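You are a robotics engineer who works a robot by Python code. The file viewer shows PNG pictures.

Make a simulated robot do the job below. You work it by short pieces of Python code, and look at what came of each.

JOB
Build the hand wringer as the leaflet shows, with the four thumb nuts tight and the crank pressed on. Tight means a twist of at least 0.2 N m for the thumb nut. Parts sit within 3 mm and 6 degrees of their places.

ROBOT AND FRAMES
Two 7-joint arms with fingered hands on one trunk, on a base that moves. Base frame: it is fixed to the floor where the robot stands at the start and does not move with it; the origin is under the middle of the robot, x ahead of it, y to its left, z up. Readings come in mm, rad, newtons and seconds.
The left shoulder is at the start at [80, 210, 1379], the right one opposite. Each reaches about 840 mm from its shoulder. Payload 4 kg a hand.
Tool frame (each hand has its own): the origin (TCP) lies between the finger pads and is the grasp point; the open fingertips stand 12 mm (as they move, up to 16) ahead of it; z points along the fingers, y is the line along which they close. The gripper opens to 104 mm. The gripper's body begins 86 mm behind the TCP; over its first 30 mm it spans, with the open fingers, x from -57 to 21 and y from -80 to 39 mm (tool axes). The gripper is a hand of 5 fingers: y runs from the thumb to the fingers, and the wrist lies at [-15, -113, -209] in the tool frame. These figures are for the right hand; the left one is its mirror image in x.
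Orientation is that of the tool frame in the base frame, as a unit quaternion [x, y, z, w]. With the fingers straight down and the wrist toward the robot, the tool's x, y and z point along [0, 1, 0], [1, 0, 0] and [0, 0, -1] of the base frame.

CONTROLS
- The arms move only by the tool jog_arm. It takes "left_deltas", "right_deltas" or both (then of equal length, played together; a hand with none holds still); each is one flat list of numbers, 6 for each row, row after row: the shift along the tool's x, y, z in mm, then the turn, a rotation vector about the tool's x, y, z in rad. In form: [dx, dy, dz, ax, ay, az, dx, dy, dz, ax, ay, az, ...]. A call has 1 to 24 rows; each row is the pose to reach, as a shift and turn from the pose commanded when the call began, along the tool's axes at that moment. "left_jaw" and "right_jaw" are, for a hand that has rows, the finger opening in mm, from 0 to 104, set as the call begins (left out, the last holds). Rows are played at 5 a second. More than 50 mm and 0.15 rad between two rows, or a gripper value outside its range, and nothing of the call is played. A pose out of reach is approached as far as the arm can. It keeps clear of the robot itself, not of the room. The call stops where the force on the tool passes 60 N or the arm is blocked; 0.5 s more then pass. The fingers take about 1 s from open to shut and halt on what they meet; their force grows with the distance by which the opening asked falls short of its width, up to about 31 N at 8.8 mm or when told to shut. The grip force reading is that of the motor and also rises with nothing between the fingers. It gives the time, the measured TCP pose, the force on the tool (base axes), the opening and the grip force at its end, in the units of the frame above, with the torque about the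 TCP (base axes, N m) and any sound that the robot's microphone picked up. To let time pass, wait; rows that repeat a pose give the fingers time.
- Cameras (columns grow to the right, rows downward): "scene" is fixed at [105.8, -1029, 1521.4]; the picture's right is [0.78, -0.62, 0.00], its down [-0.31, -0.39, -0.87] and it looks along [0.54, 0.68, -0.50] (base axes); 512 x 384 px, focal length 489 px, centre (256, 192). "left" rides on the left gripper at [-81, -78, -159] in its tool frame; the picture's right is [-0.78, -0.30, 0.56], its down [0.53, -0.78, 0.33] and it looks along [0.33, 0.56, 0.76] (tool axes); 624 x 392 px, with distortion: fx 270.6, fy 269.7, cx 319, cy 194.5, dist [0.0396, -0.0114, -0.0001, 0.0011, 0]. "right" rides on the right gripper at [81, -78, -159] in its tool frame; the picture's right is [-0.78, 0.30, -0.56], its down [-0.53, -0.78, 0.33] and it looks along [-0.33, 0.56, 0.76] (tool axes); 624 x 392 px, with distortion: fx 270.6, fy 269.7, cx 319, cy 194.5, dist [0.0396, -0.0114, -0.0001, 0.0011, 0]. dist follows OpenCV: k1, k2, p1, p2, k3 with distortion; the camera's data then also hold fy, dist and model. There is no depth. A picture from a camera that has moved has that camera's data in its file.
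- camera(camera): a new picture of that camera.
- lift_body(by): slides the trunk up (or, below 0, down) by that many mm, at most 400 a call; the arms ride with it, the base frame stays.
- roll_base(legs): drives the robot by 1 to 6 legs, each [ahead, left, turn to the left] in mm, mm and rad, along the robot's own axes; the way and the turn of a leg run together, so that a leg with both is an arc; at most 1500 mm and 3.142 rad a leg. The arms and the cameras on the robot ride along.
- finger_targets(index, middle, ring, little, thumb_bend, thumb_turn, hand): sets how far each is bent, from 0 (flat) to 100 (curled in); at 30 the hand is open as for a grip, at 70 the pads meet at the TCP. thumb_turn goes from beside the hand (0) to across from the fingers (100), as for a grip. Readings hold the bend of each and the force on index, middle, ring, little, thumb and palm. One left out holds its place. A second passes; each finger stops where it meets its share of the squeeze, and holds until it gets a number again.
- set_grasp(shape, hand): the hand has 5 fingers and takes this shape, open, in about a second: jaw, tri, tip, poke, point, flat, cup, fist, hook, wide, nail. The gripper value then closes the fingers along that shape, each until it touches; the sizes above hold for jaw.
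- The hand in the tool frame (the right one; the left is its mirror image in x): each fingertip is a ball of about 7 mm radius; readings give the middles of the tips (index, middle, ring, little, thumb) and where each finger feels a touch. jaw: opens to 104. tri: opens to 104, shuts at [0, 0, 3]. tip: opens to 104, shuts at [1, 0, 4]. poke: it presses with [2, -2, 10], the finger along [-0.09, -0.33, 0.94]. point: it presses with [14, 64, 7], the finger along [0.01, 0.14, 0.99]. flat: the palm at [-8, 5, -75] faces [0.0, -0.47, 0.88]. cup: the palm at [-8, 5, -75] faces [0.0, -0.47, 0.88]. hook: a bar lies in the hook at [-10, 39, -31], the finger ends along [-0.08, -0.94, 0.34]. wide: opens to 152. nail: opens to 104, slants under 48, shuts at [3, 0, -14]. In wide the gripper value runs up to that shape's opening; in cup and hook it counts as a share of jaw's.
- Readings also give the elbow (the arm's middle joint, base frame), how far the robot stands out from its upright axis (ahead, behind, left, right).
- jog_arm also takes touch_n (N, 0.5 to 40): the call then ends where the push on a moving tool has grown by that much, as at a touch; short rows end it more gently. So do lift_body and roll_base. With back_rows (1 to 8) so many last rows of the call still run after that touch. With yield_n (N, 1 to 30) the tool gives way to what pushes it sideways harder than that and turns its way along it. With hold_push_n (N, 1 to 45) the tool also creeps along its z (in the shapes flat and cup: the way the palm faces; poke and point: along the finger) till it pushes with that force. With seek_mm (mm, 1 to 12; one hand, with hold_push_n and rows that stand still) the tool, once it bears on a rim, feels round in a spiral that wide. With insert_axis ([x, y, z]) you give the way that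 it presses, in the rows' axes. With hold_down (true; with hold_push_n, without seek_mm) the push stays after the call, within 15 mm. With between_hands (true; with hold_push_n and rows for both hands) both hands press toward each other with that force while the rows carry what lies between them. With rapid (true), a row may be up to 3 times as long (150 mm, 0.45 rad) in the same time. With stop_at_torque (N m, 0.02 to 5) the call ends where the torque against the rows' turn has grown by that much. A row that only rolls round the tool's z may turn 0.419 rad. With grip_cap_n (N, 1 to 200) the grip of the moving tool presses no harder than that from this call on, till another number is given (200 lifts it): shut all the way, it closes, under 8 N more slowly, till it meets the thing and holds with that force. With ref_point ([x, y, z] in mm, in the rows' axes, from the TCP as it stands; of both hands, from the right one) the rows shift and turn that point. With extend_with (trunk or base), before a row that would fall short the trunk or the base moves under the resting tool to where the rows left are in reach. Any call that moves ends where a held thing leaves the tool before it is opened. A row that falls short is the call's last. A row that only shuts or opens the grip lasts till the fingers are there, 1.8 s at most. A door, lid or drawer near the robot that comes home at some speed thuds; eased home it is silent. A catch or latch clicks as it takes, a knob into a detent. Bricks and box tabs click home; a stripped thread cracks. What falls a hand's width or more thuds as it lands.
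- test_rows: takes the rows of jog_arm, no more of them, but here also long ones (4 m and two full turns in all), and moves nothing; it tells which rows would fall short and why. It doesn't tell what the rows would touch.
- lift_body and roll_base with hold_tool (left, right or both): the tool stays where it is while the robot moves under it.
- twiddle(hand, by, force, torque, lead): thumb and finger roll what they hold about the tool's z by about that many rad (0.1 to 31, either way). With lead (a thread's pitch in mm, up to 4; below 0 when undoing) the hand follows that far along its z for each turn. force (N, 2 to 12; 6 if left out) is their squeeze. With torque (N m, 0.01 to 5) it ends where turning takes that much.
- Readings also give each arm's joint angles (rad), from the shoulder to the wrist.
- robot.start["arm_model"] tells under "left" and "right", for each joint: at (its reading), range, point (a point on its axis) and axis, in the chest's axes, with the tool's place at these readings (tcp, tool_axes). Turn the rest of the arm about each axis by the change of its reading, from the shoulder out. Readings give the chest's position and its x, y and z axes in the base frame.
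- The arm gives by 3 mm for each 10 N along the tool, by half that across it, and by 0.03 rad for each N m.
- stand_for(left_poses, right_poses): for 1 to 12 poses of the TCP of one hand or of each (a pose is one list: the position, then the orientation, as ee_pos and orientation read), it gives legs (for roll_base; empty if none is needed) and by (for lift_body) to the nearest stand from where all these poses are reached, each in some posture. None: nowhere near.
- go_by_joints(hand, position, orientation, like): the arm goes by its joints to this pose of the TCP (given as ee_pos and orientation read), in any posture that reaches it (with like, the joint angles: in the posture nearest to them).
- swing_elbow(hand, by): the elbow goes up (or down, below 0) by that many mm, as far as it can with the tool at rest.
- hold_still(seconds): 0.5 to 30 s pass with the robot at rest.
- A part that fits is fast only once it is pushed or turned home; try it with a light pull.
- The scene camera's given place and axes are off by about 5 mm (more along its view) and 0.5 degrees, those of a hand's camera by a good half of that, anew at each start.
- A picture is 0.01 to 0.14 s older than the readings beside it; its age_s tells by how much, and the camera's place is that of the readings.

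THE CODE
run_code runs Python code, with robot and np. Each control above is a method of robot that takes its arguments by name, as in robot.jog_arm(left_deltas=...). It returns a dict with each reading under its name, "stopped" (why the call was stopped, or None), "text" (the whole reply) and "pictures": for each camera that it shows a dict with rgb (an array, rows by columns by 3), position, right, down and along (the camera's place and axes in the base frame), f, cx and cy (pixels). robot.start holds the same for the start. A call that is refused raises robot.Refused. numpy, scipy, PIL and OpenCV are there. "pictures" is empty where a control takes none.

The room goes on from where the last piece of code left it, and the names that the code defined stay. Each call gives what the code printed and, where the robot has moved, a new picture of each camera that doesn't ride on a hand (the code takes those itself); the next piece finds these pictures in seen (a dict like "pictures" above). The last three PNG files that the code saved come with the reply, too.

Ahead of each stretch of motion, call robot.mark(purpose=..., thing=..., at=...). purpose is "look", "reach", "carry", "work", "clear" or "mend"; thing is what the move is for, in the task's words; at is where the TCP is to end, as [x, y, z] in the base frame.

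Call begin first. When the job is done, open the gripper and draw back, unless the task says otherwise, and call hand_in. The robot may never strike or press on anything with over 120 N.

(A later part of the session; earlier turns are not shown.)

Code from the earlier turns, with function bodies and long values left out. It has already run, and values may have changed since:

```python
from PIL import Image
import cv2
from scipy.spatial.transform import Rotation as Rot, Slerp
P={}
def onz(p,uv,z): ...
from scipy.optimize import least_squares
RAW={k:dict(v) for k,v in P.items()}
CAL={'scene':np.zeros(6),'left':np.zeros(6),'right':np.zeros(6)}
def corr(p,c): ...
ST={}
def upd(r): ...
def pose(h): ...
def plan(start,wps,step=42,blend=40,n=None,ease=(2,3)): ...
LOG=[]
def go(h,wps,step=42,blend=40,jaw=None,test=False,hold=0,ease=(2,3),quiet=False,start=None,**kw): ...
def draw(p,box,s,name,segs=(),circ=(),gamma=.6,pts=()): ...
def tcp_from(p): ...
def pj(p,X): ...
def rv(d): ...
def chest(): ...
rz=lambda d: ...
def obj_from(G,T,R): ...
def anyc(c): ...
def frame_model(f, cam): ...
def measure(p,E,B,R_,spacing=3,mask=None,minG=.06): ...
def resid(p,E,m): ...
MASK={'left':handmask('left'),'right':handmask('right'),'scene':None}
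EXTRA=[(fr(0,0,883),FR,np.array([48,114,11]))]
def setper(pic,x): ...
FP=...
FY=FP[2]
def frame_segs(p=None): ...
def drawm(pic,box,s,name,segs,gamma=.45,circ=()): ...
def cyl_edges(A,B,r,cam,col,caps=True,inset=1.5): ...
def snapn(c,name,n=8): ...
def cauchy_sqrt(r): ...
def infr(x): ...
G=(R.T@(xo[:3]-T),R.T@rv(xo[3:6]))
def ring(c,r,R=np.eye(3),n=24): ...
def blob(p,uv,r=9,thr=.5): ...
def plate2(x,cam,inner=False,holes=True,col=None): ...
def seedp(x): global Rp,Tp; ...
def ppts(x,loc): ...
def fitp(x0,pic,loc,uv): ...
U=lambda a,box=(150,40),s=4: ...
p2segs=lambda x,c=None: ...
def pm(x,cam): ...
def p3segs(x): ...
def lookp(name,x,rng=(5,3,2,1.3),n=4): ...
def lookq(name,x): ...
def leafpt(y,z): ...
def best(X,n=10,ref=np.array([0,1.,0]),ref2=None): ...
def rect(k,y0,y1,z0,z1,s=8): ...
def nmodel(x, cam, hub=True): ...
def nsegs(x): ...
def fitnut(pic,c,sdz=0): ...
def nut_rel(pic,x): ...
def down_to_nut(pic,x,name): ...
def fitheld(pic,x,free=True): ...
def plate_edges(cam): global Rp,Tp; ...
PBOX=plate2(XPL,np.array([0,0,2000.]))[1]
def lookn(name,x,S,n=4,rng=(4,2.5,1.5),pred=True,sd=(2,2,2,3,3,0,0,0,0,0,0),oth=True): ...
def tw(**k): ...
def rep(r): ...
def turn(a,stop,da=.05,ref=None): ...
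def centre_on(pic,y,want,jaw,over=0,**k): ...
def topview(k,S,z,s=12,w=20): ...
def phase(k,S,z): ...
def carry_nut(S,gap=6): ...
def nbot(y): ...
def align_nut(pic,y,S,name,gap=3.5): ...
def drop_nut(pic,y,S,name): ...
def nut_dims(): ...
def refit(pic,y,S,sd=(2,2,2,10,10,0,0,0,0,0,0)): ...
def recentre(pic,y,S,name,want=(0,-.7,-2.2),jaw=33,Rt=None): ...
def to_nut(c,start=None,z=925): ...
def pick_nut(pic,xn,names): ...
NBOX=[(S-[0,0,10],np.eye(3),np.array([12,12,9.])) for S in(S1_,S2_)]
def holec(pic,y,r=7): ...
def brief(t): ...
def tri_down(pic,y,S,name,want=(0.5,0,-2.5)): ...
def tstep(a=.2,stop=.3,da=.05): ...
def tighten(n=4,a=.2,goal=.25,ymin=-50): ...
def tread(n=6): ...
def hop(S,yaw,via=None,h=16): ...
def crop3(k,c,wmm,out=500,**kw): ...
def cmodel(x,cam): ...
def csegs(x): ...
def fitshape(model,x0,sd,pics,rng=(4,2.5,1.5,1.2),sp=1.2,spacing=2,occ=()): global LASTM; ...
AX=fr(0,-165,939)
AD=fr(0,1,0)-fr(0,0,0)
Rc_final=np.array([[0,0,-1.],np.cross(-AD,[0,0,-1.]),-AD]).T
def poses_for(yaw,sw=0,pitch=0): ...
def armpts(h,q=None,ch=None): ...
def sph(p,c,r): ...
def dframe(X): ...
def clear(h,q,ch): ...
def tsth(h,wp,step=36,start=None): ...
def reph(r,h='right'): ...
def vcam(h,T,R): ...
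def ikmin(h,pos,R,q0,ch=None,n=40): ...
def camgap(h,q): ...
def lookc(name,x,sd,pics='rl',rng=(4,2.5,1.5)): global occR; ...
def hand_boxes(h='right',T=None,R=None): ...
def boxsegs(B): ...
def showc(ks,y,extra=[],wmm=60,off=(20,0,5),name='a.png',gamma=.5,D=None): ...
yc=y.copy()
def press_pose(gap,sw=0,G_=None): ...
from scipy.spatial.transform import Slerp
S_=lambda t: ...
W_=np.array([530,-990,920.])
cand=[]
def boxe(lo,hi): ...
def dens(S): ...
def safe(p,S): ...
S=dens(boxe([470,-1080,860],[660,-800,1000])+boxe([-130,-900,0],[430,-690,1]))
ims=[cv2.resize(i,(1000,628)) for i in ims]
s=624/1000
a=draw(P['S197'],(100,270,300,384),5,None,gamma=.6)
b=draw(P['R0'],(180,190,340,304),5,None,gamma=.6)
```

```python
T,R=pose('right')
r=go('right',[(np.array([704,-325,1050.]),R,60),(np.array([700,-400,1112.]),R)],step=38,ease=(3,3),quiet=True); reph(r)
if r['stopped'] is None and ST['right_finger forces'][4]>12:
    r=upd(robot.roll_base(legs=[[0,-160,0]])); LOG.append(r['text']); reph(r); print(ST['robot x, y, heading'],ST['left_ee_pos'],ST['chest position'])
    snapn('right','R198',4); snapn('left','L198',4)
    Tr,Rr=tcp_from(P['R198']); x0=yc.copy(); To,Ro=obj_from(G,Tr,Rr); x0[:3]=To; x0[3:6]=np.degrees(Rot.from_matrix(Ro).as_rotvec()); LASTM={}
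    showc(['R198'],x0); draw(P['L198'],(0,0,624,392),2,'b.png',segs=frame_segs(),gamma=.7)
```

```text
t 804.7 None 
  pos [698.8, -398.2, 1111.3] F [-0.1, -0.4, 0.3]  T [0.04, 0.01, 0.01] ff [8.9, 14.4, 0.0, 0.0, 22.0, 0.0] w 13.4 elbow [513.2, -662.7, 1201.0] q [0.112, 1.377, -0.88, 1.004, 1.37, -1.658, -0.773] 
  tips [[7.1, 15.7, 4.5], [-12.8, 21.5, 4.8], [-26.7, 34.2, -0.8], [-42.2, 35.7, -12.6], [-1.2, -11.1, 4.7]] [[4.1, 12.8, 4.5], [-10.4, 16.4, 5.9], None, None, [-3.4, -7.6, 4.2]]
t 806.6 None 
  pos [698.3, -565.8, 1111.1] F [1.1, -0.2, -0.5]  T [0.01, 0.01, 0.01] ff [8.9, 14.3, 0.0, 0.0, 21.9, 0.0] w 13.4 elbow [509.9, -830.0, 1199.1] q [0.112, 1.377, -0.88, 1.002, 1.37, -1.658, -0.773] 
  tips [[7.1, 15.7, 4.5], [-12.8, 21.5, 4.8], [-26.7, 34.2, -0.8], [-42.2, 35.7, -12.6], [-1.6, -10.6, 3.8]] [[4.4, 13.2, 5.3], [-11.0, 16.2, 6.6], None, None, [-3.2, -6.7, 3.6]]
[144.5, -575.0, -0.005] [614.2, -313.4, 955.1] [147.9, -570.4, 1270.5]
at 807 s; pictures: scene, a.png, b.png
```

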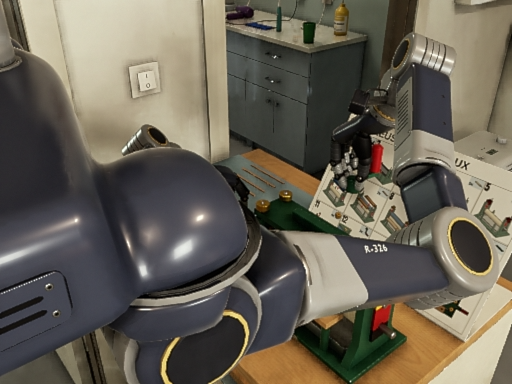

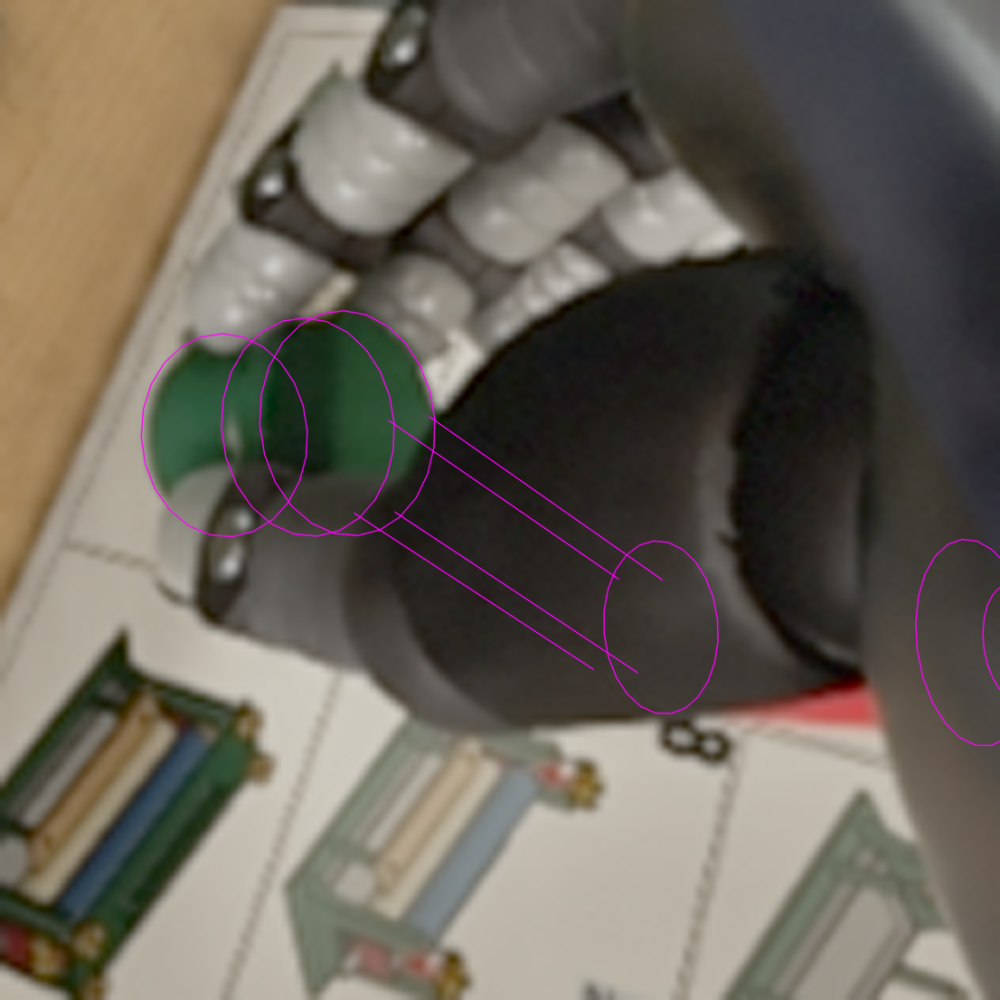

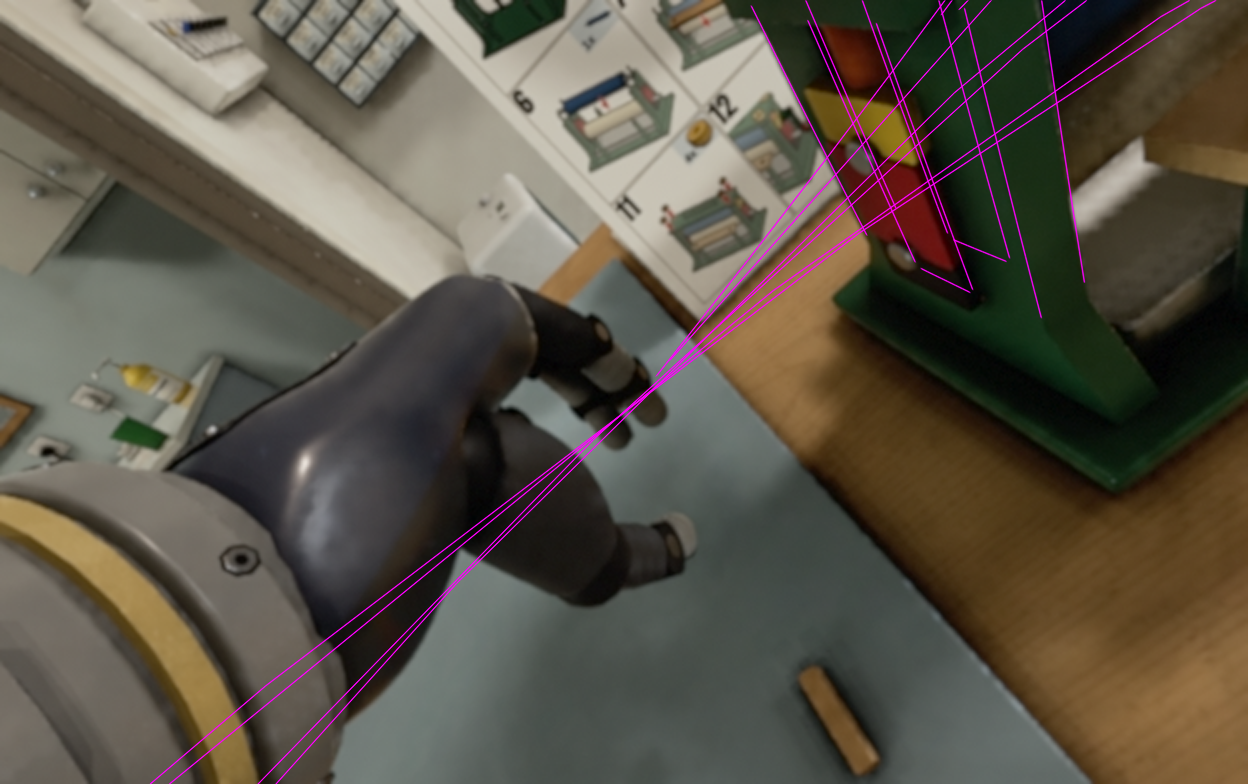

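```python
T,R=pose('right'); Tf,Rf=press_pose(25,0)
sl=Slerp([0,1],Rot.from_matrix([R,Rf])); S_=lambda t:sl(t).as_matrix()
wpR=[(np.array([680,-780,1112.]),S_(.25),70),(np.array([630,-812,1000.]),S_(.8),50),(Tf+[0,-12,4],Rf,8),(Tf,Rf)]
rr=tsth('right',wpR)
q=np.array(ST['right_joint angles']); ok='every row' in rr['text']
for i,(p_,R_) in enumerate(plan(pose('right'),wpR,34,40,ease=(3,4))):
    q,e,m,el=ikmin('right',p_,R_,q,n=15); To,Ro=obj_from(G,p_,R_); dc=min(dframe(To+Ro@np.array(v)) for v in([0,0,-25.],[53,0,-5.],[53,0,45.]))-13
    if i%2==0: print(i,p_.round(),q.round(2),round(e),el.round(),clear('right',q,chest()),round(dc),round(camgap('right',q)))
    ok&=dc>20 and e<3
if ok:
    r=go('right',wpR,step=34,ease=(3,4),quiet=True); reph(r)
    snapn('right','R199',6); snapn('scene','S199',6)
    Tr,Rr=tcp_from(P['R199']); x0=yc.copy(); To,Ro=obj_from(G,Tr,Rr); x0[:3]=To; x0[3:6]=np.degrees(Rot.from_matrix(Ro).as_rotvec()); LASTM={}
    AXS=[[AX,AX+AD*25],ring(AX,5.9,Rc_final),ring(AX+AD*25,5.9,Rc_final)]
    showc(['R199','S199'],x0,extra=AXS,off=(10,0,-15),wmm=65); draw(P['R199'],(0,0,624,392),3,'b.png',gamma=.7)
```

```text
21 every row is in reach
0 [ 698. -574. 1111.] [ 0.14  1.36 -0.87  1.01  1.38 -1.66 -0.78] 0 [ 511. -836. 1196.] [144. 237. 121. 200.] 52 90
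2 [ 694. -616. 1111.] [ 0.26  1.31 -0.83  1.06  1.42 -1.7  -0.77] 0 [ 499. -866. 1182.] [155. 230. 122. 201.] 50 89
4 [ 688. -684. 1112.] [ 0.42  1.26 -0.76  1.08  1.49 -1.77 -0.78] 0 [ 476. -906. 1165.] [182. 235. 108. 206.] 31 86
6 [ 681. -751. 1109.] [ 0.56  1.21 -0.7   1.02  1.55 -1.84 -0.79] 0 [ 452. -936. 1152.] [214. 261. 113. 228.] 35 83
8 [ 670. -786. 1090.] [ 0.66  1.12 -0.65  0.97  1.61 -1.85 -0.72] 0 [ 426. -950. 1125.] [230. 273. 118. 237.] 51 87
10 [ 658. -794. 1063.] [ 0.73  0.98 -0.61  0.99  1.64 -1.81 -0.6 ] 0 [ 396. -948. 1090.] [236. 270. 114. 230.] 53 95
12 [ 646. -802. 1036.] [ 0.81  0.84 -0.58  1.    1.67 -1.76 -0.5 ] 0 [ 364. -939. 1058.] [245. 275. 121. 228.] 57 101
14 [ 634. -809. 1009.] [ 0.88  0.69 -0.55  1.01  1.68 -1.71 -0.39] 0 [ 330. -923. 1029.] [253. 283. 133. 231.] 62 107
16 [ 623. -805.  978.] [ 0.95  0.52 -0.53  1.05  1.68 -1.64 -0.29] 0 [ 296. -895. 1003.] [255. 277. 137. 227.] 57 111
18 [ 616. -798.  955.] [ 1.    0.4  -0.51  1.07  1.67 -1.58 -0.22] 0 [ 272. -868.  988.] [252. 266. 132. 222.] 50 113
20 [ 615. -785.  946.] [ 1.    0.34 -0.52  1.1   1.66 -1.54 -0.21] 0 [ 264. -856.  983.] [243. 252. 118. 209.] 36 113
t 811.9 None 
  pos [613.7, -783.7, 946.1] F [0.8, -0.6, -0.9]  T [-0.02, -0.03, 0.0] ff [8.5, 14.6, 0.0, 0.0, 22.0, 0.0] w 13.3 elbow [260.4, -851.4, 979.3] q [0.976, 0.333, -0.496, 1.122, 1.648, -1.546, -0.202] 
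  tips [[6.2, 16.3, 4.2], [-12.8, 21.5, 4.8], [-26.7, 34.2, -0.8], [-42.2, 35.7, -12.6], [-1.6, -10.6, 3.8]] [[3.8, 12.7, 5.7], [-11.1, 17.0, 5.9], None, None, [-2.7, -6.6, 3.6]]
noise 8.94
at 812 s; pictures: scene, a.png, b.png
```

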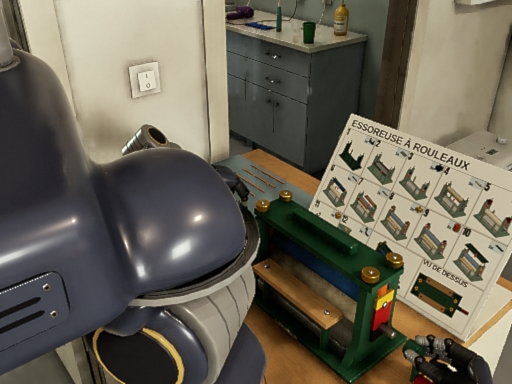

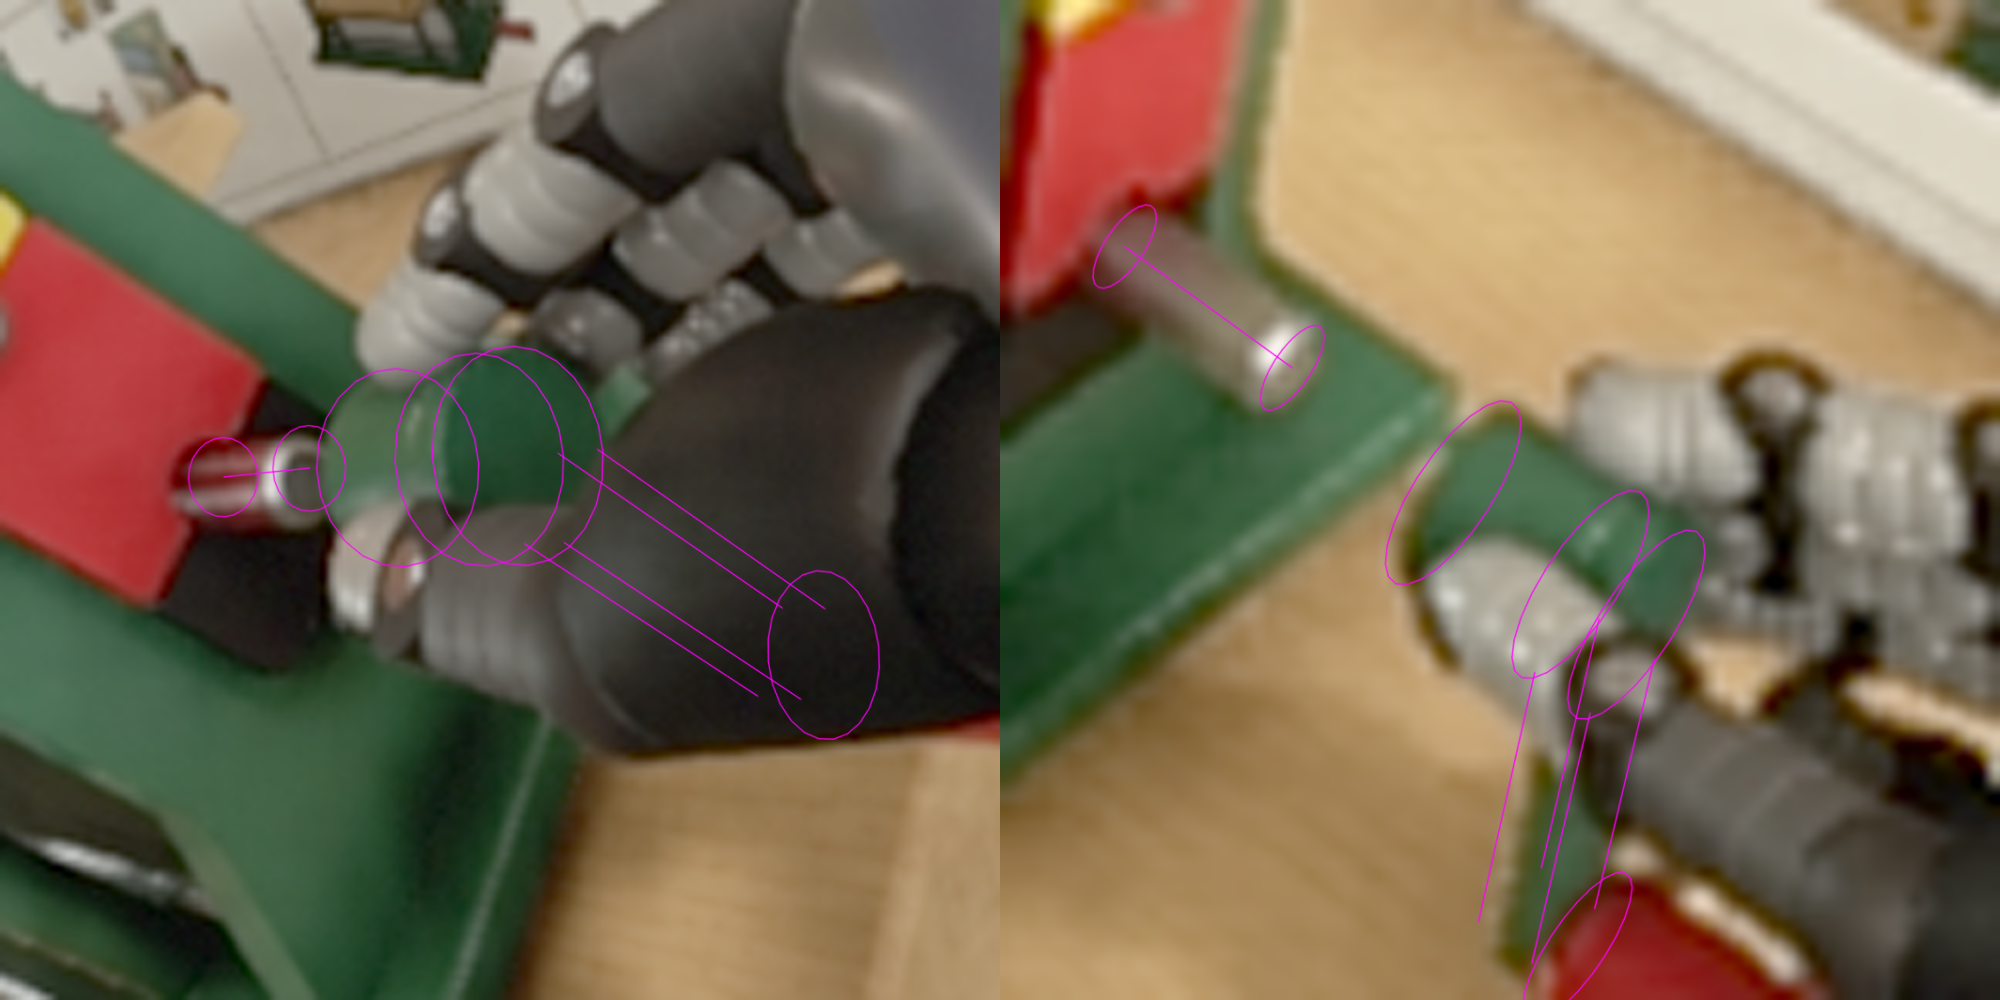

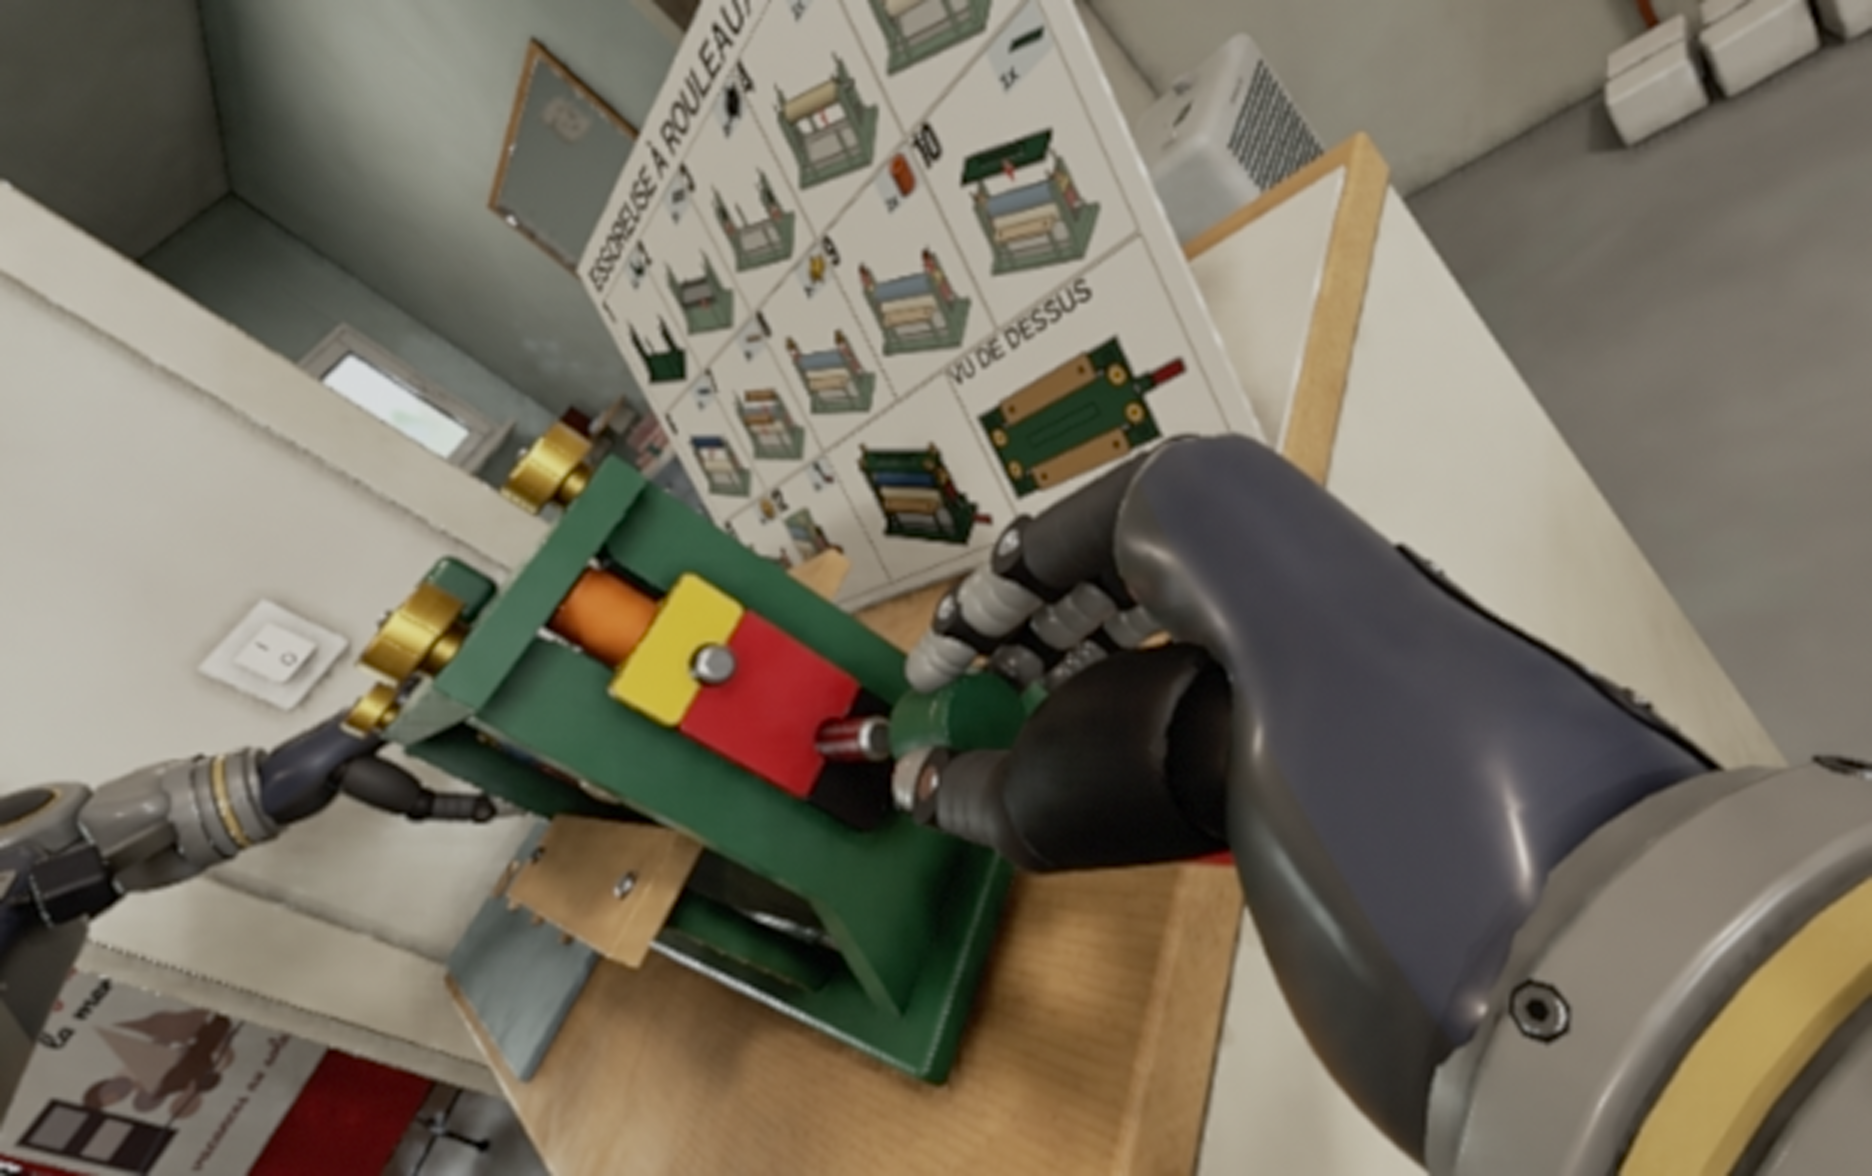

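```python
def handmask():
    m=np.zeros((392,624),np.uint8)
    poly=np.array([(895,790),(905,755),(950,750),(1010,752),(1030,710),(1080,672),(1140,652),(1195,645),(1150,600),(1115,545),(1120,490),(1160,440),(1240,430),(1420,550),(1720,765),(1872,755),(1872,1176),(1430,1176),(1300,1030),(1232,848),(1150,866),(1030,876),(990,845),(920,828),(895,810)])/3
    cv2.fillPoly(m,[poly.round().astype(np.int32)],1); return m
HM=handmask()
def regframe(pic,z0=None,occ=(),rng=(6,3,1.5),sdp=(2.5,2.5,2,.006,.006,.006)):
    c=P[pic]['cam']; z=np.zeros(6) if z0 is None else z0.copy(); sdp=np.array(sdp)
    mk=MASK[c] if c!='right' else (cv2.dilate(HM,np.ones((7,7),np.uint8))|(MASK[c]>0)).astype(np.uint8)
    for R_ in rng:
        p=corr(RAW[pic],CAL[c]+z); E,B=frame_model(FP,p['position']); m=measure(p,E,B+EXTRA+PBOX+list(occ)+NBOX,R_,mask=mk); E2=plate_edges(p['position']); m2=measure(p,E2,B+list(occ)+NBOX,R_,mask=mk,spacing=3); m2[:,0]+=len(E); m=np.r_[m,m2]; k=max(1,np.sqrt(len(m)/40))
        z=least_squares(lambda w:np.r_[cauchy_sqrt(resid(corr(RAW[pic],CAL[c]+w),E+E2,m)/.7)/k,w/sdp],z,x_scale=sdp).x
    setper(pic,z); LASTM[pic]=m; print(pic,z.round(4).tolist(),len(m),'mad',np.median(np.abs(resid(P[pic],E+E2,m))).round(2)); return z
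print(MASK.keys(), MASK['scene'] is None)
Tr,Rr=tcp_from(P['R199']); HB=hand_boxes('right',Tr,Rr); CB=cmodel(x0,P['R199']['position'])[1]
zR=regframe('R199',occ=HB+CB)
drawm('R199',(100,130,380,380),7,'a.png',safe(P['R199'],frame_segs())+AXS,gamma=.7)
print(tcp_from(P['R199'])[0].round(1),Tr.round(1))
if MASK['scene'] is None: MASK['scene']=np.zeros((384,512),np.uint8)
mS=MASK['scene'].copy(); MASK['scene']=mS.copy(); MASK['scene'][:,:270]=1
zS=regframe('S199',occ=HB+CB,rng=(2.5,1.5,1.2),sdp=(1,1,1,.002,.002,.002)); 
drawm('S199',(240,180,480,384),8,'b.png',frame_segs()+AXS,gamma=.7)
```

```text
dict_keys(['left', 'right', 'scene']) True
R199 [1.1376, -2.3265, 1.0346, -0.0002, 0.0039, 0.0028] 175 mad 0.36
[ 615.7 -783.4  946.9] [ 613.2 -783.5  946.3]
S199 [0.0661, -0.0069, -0.3126, -0.0005, -0.0008, -0.0] 145 mad 0.31
at 812 s; pictures: a.png, b.png
```

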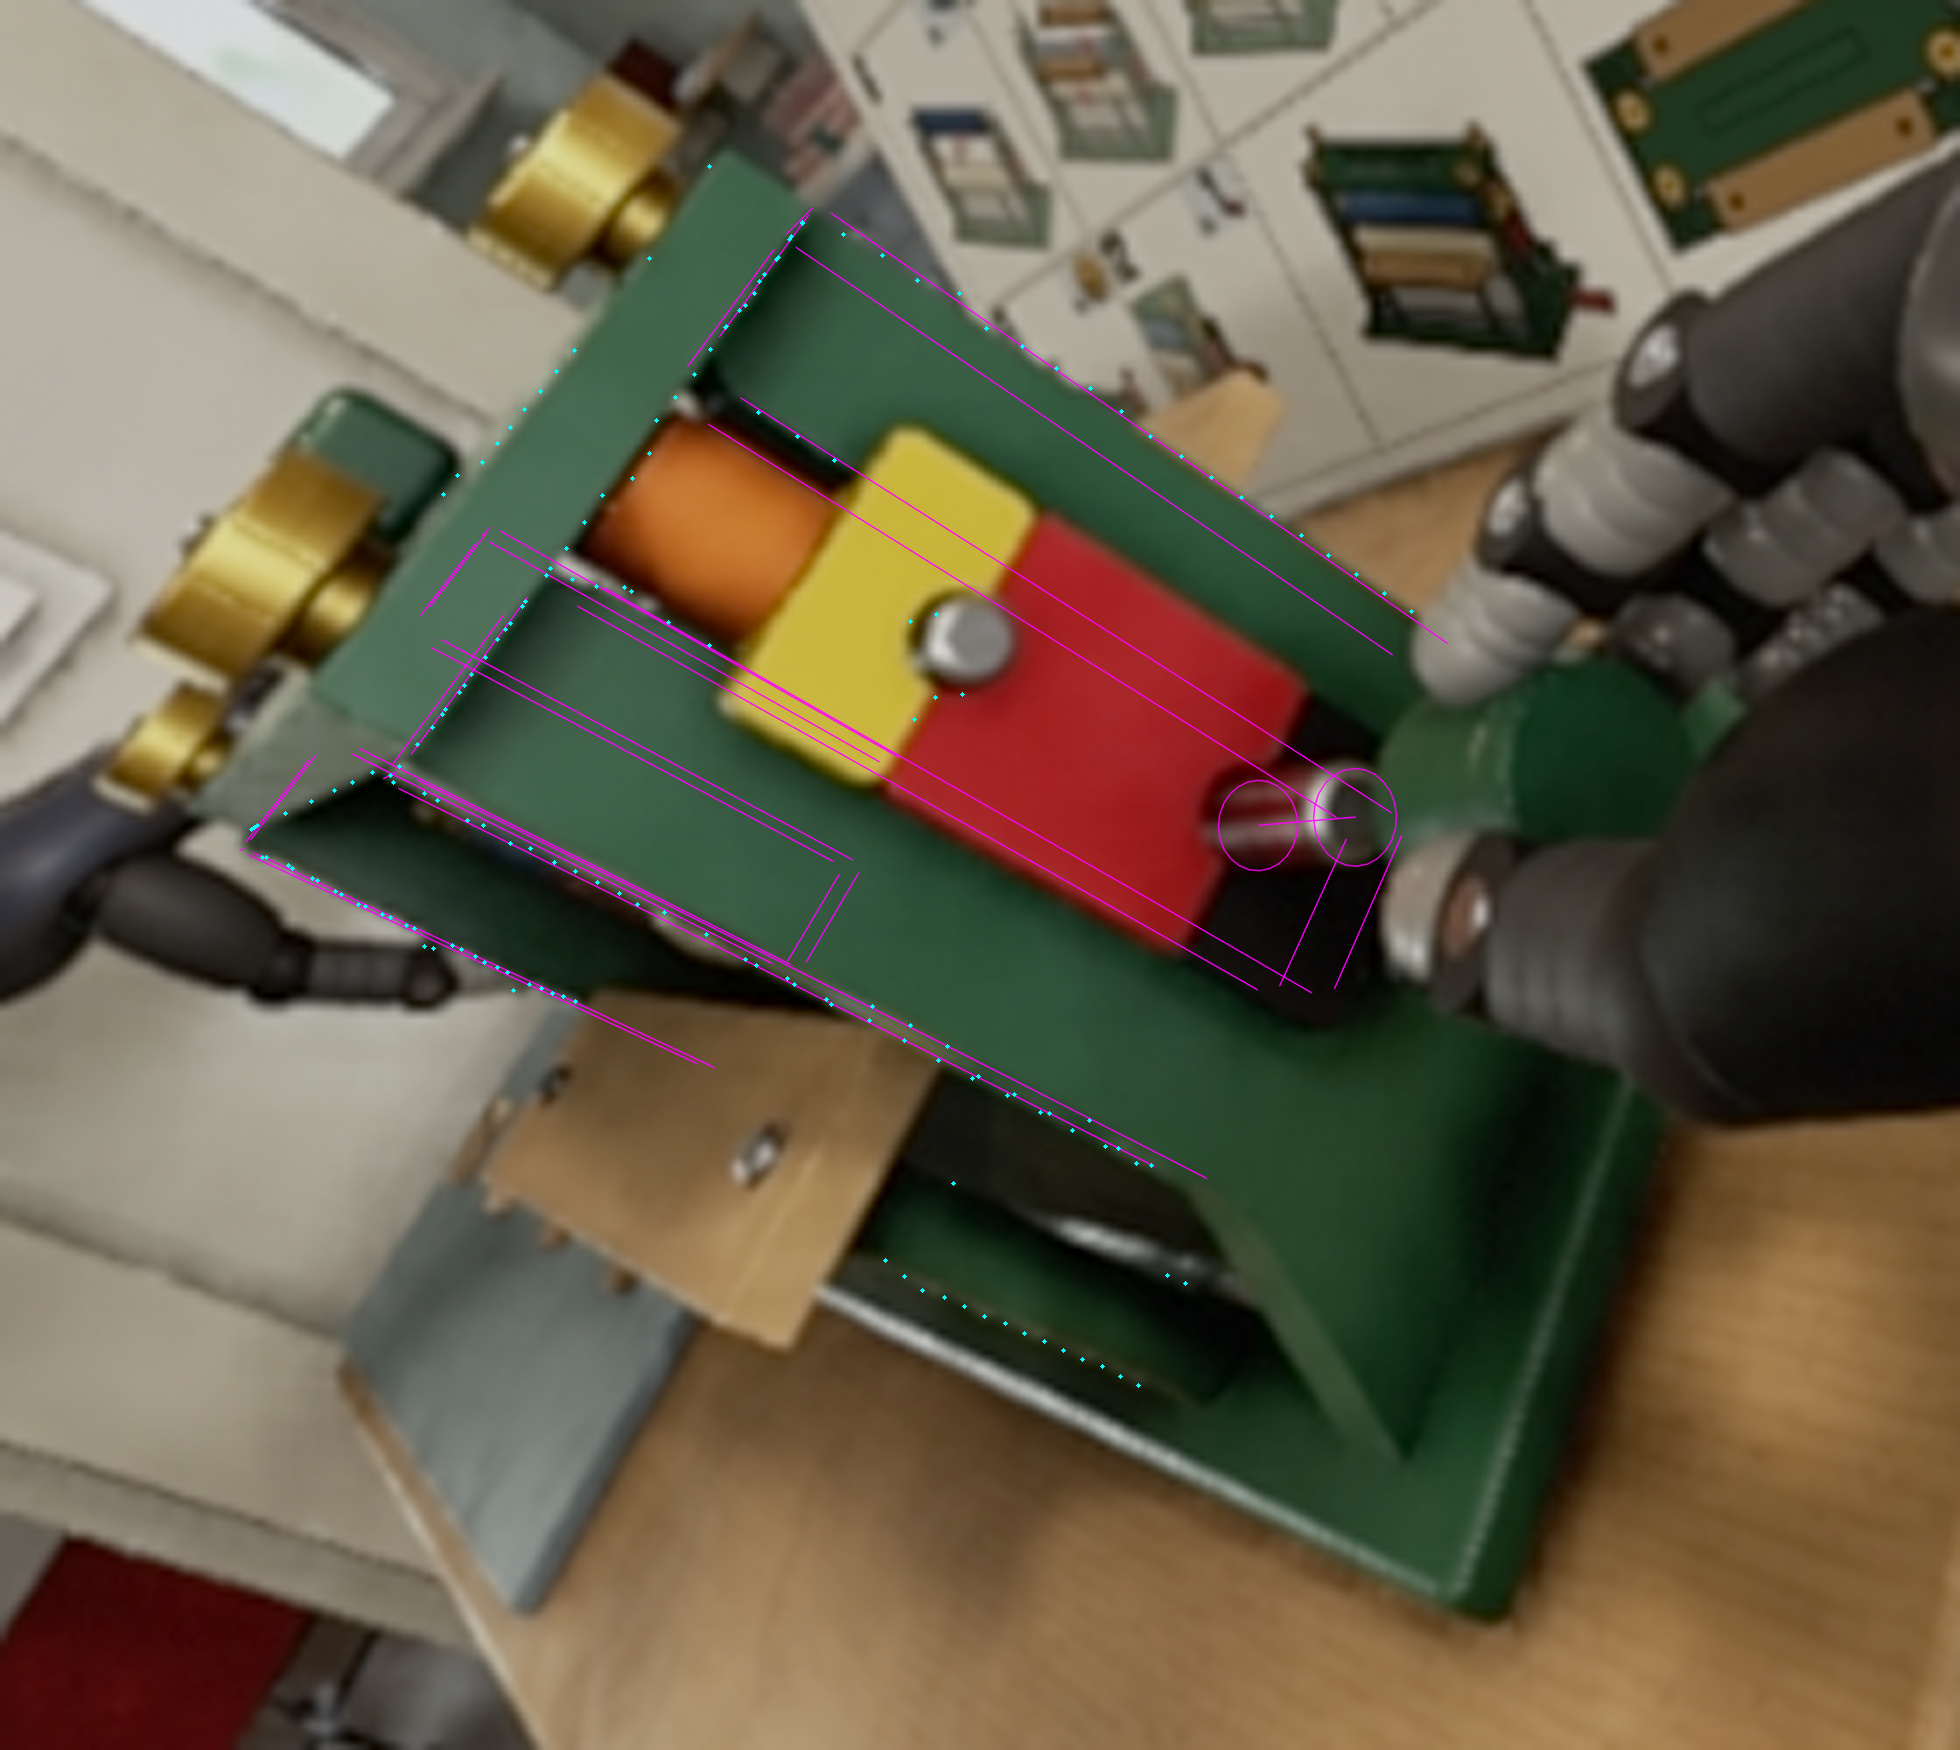

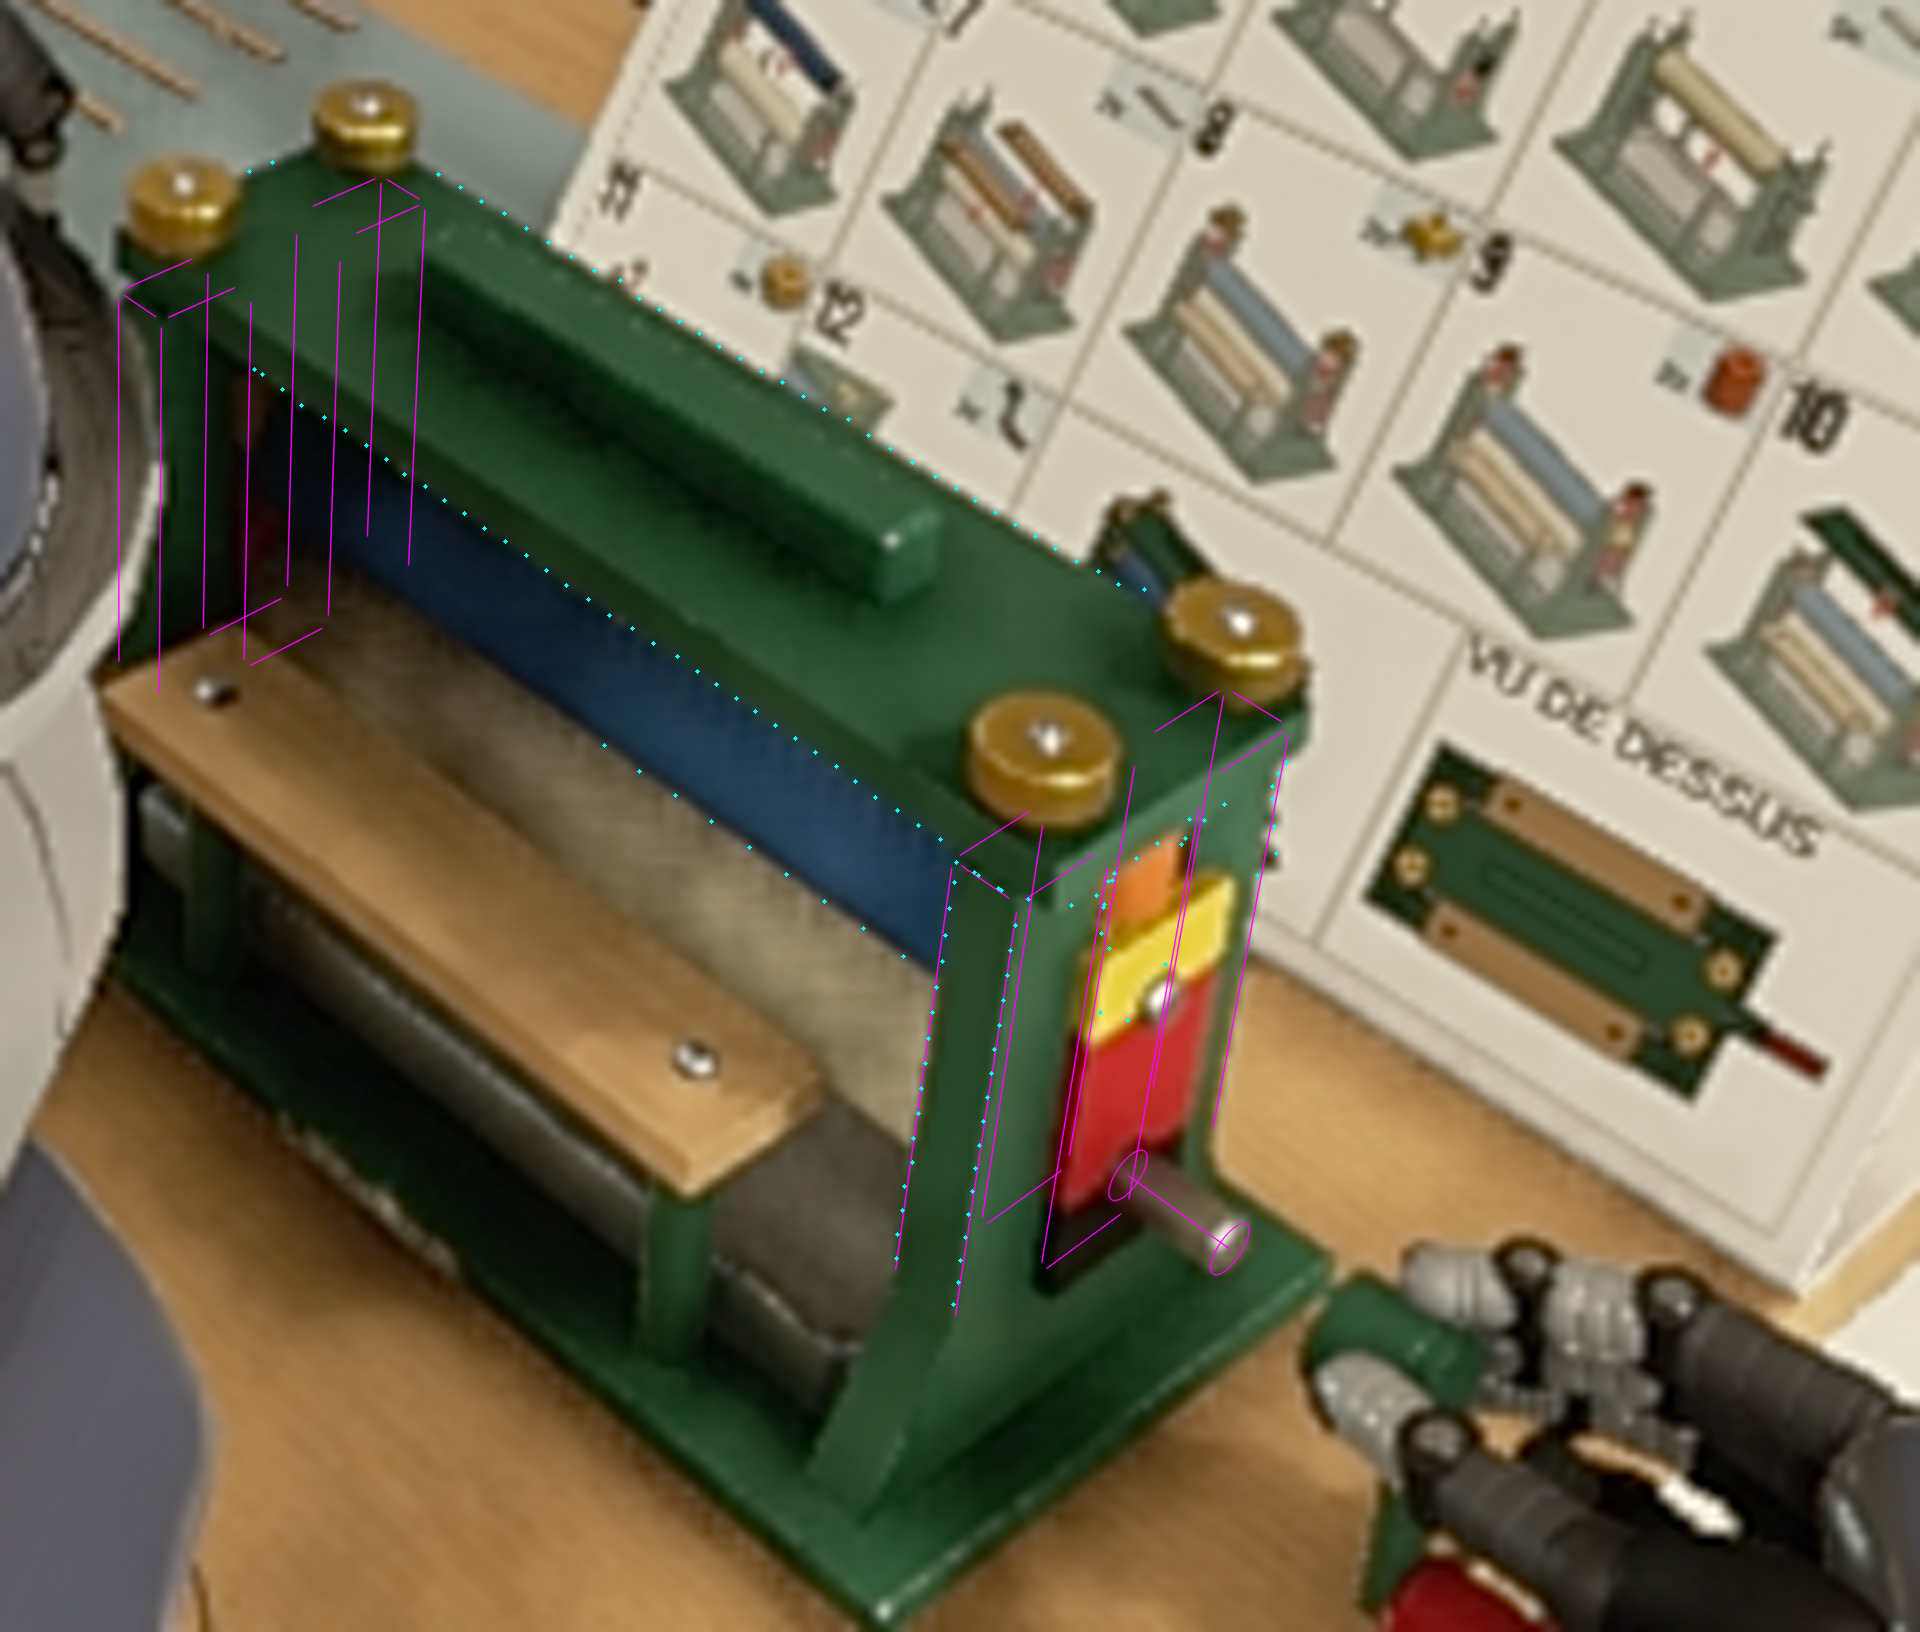

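```python
def amodel(x,cam):
    C=x[:3]; r=x[3]; E=cyl_edges(C+AD*1.5,C+AD*22,r,cam,anyc,caps=False,inset=.5)
    v=cam-C; v-=AD*(v@AD); v/=np.linalg.norm(v); n=np.cross(AD,v); th=np.radians(np.linspace(110,250,6))
    q=[C+AD*x[4]*x[5]+(r-x[4]*(1-x[5]))*(np.cos(t)*v+np.sin(t)*n) for t in th]; E+=[(a,b,anyc) for a,b in zip(q,q[1:])]
    return E,[]
def fit2(model,x0,sd,pics,occ,rng=(2.5,1.5,1.2),spacing=1.2,w=.5,masks={}):
    x0=np.array(x0,float);x=x0.copy();sd=np.array(sd,float); free=sd>0
    for R_ in rng:
        MS={}
        for i in pics:
            E,B=model(x,P[i]['position']); MS[i]=measure(P[i],E,B+list(occ[i]),R_,spacing=spacing,mask=masks.get(i))
        def res(z):
            y=x0.copy();y[free]=z
            return np.concatenate([cauchy_sqrt(resid(P[i],model(y,P[i]['position'])[0],MS[i])/w)/max(1,np.sqrt(len(MS[i])/40)) for i in pics]+[(z-x0[free])/sd[free]])
        s=least_squares(res,x[free],x_scale=sd[free]); x[free]=s.x
    print('fit',x[free].round(2).tolist(),'sd',np.sqrt(np.diag(np.linalg.inv(s.jac.T@s.jac))).round(2).tolist(),{i:len(MS[i]) for i in pics})
    LASTM.update(MS); return x
Tr,Rr=tcp_from(P['R199']); HB=hand_boxes('right',Tr,Rr); x0=yc.copy(); To,Ro=obj_from(G,Tr,Rr); x0[:3]=To; x0[3:6]=np.degrees(Rot.from_matrix(Ro).as_rotvec())
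hubB=[(To+Ro@np.array([0,0,-12.5]),Ro,np.array([12.,12,13]))]
xa=fit2(amodel,np.r_[AX,5.9,1.2,.5],[1,2,1,.4,0,0],['R199','S199'],{'R199':hubB,'S199':[]})
print('axle - AX',(xa[:3]-AX).round(2))
AXS=[[xa[:3],xa[:3]+AD*25],ring(xa[:3]+AD*1.2,xa[3],Rc_final),ring(xa[:3],xa[3]-1.2,Rc_final),ring(xa[:3]+AD*25,xa[3],Rc_final)]
def zoom(k,c,wmm,segs,o=1000,gamma=.7):
    u=pj(P[k],c).round().astype(int); w=int(wmm*P[k]['f']/np.linalg.norm(c-P[k]['position'])); H,W=P[k]['rgb'].shape[:2]; u=np.array([min(max(u[0],w),W-w),min(max(u[1],w),H-w)])
    return cv2.resize(drawm(k,(u[0]-w,u[1]-w,u[0]+w,u[1]+w),int(np.ceil(o/(2*w))),None,segs,gamma=gamma),(o,o),interpolation=cv2.INTER_AREA)
Image.fromarray(np.hstack([zoom(k,AX+AD*10,22,AXS) for k in('R199','S199')])).save('b.png')
HMd=cv2.dilate(HM,np.ones((3,3),np.uint8))
def crel(y,A=None):
    A=xa[:3] if A is None else A; R=rv(y[3:6]); f=y[:3]-R[:,2]*25; d=f-A; Rf_=rz(FY) if False else np.array([np.cross(AD,[0,0,1.]),AD,[0,0,1.]]).T
    e=np.degrees(Rot.from_matrix(R@Rc_final.T).as_rotvec()); print('face-axle (x,along,z)',(Rf_.T@d).round(2),'top',(Rf_.T@(y[:3]-A)).round(2),'rot err',e.round(1)); return Rf_.T@d,e
crel(x0)
y=fit2(cmodel,x0,np.r_[1.5,1.5,1.5,4,4,4,np.zeros(9)],['R199','S199'],{'R199':HB[:3],'S199':HB[:-1]},masks={'R199':HMd},rng=(3,2,1.5,1.2)); crel(y)
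Image.fromarray(np.hstack([zoom(k,y[:3]+rv(y[3:6])@np.array([22,0,0.]),55,csegs(y)+AXS) for k in('R199','S199')])).save('a.png')
```

```text
fit [619.58, -738.58, 939.9, 5.27] sd [0.44, 1.46, 0.65, 0.13] {'R199': 18, 'S199': 20}
axle - AX [0.02 0.34 0.9 ]
face-axle (x,along,z) [  1.07 -24.26   0.12] top [  1.16 -49.26   0.17] rot err [-0.1 -0.4  0.2]
fit [620.72, -788.56, 939.57, 67.56, 70.35, -66.68] sd [0.21, 0.24, 0.19, 0.92, 0.66, 0.39] {'R199': 67, 'S199': 35}
face-axle (x,along,z) [  0.03 -25.01  -0.26] top [  1.41 -49.97  -0.34] rot err [ 0.2 -0.5  3.2]
at 812 s; pictures: b.png, a.png
```

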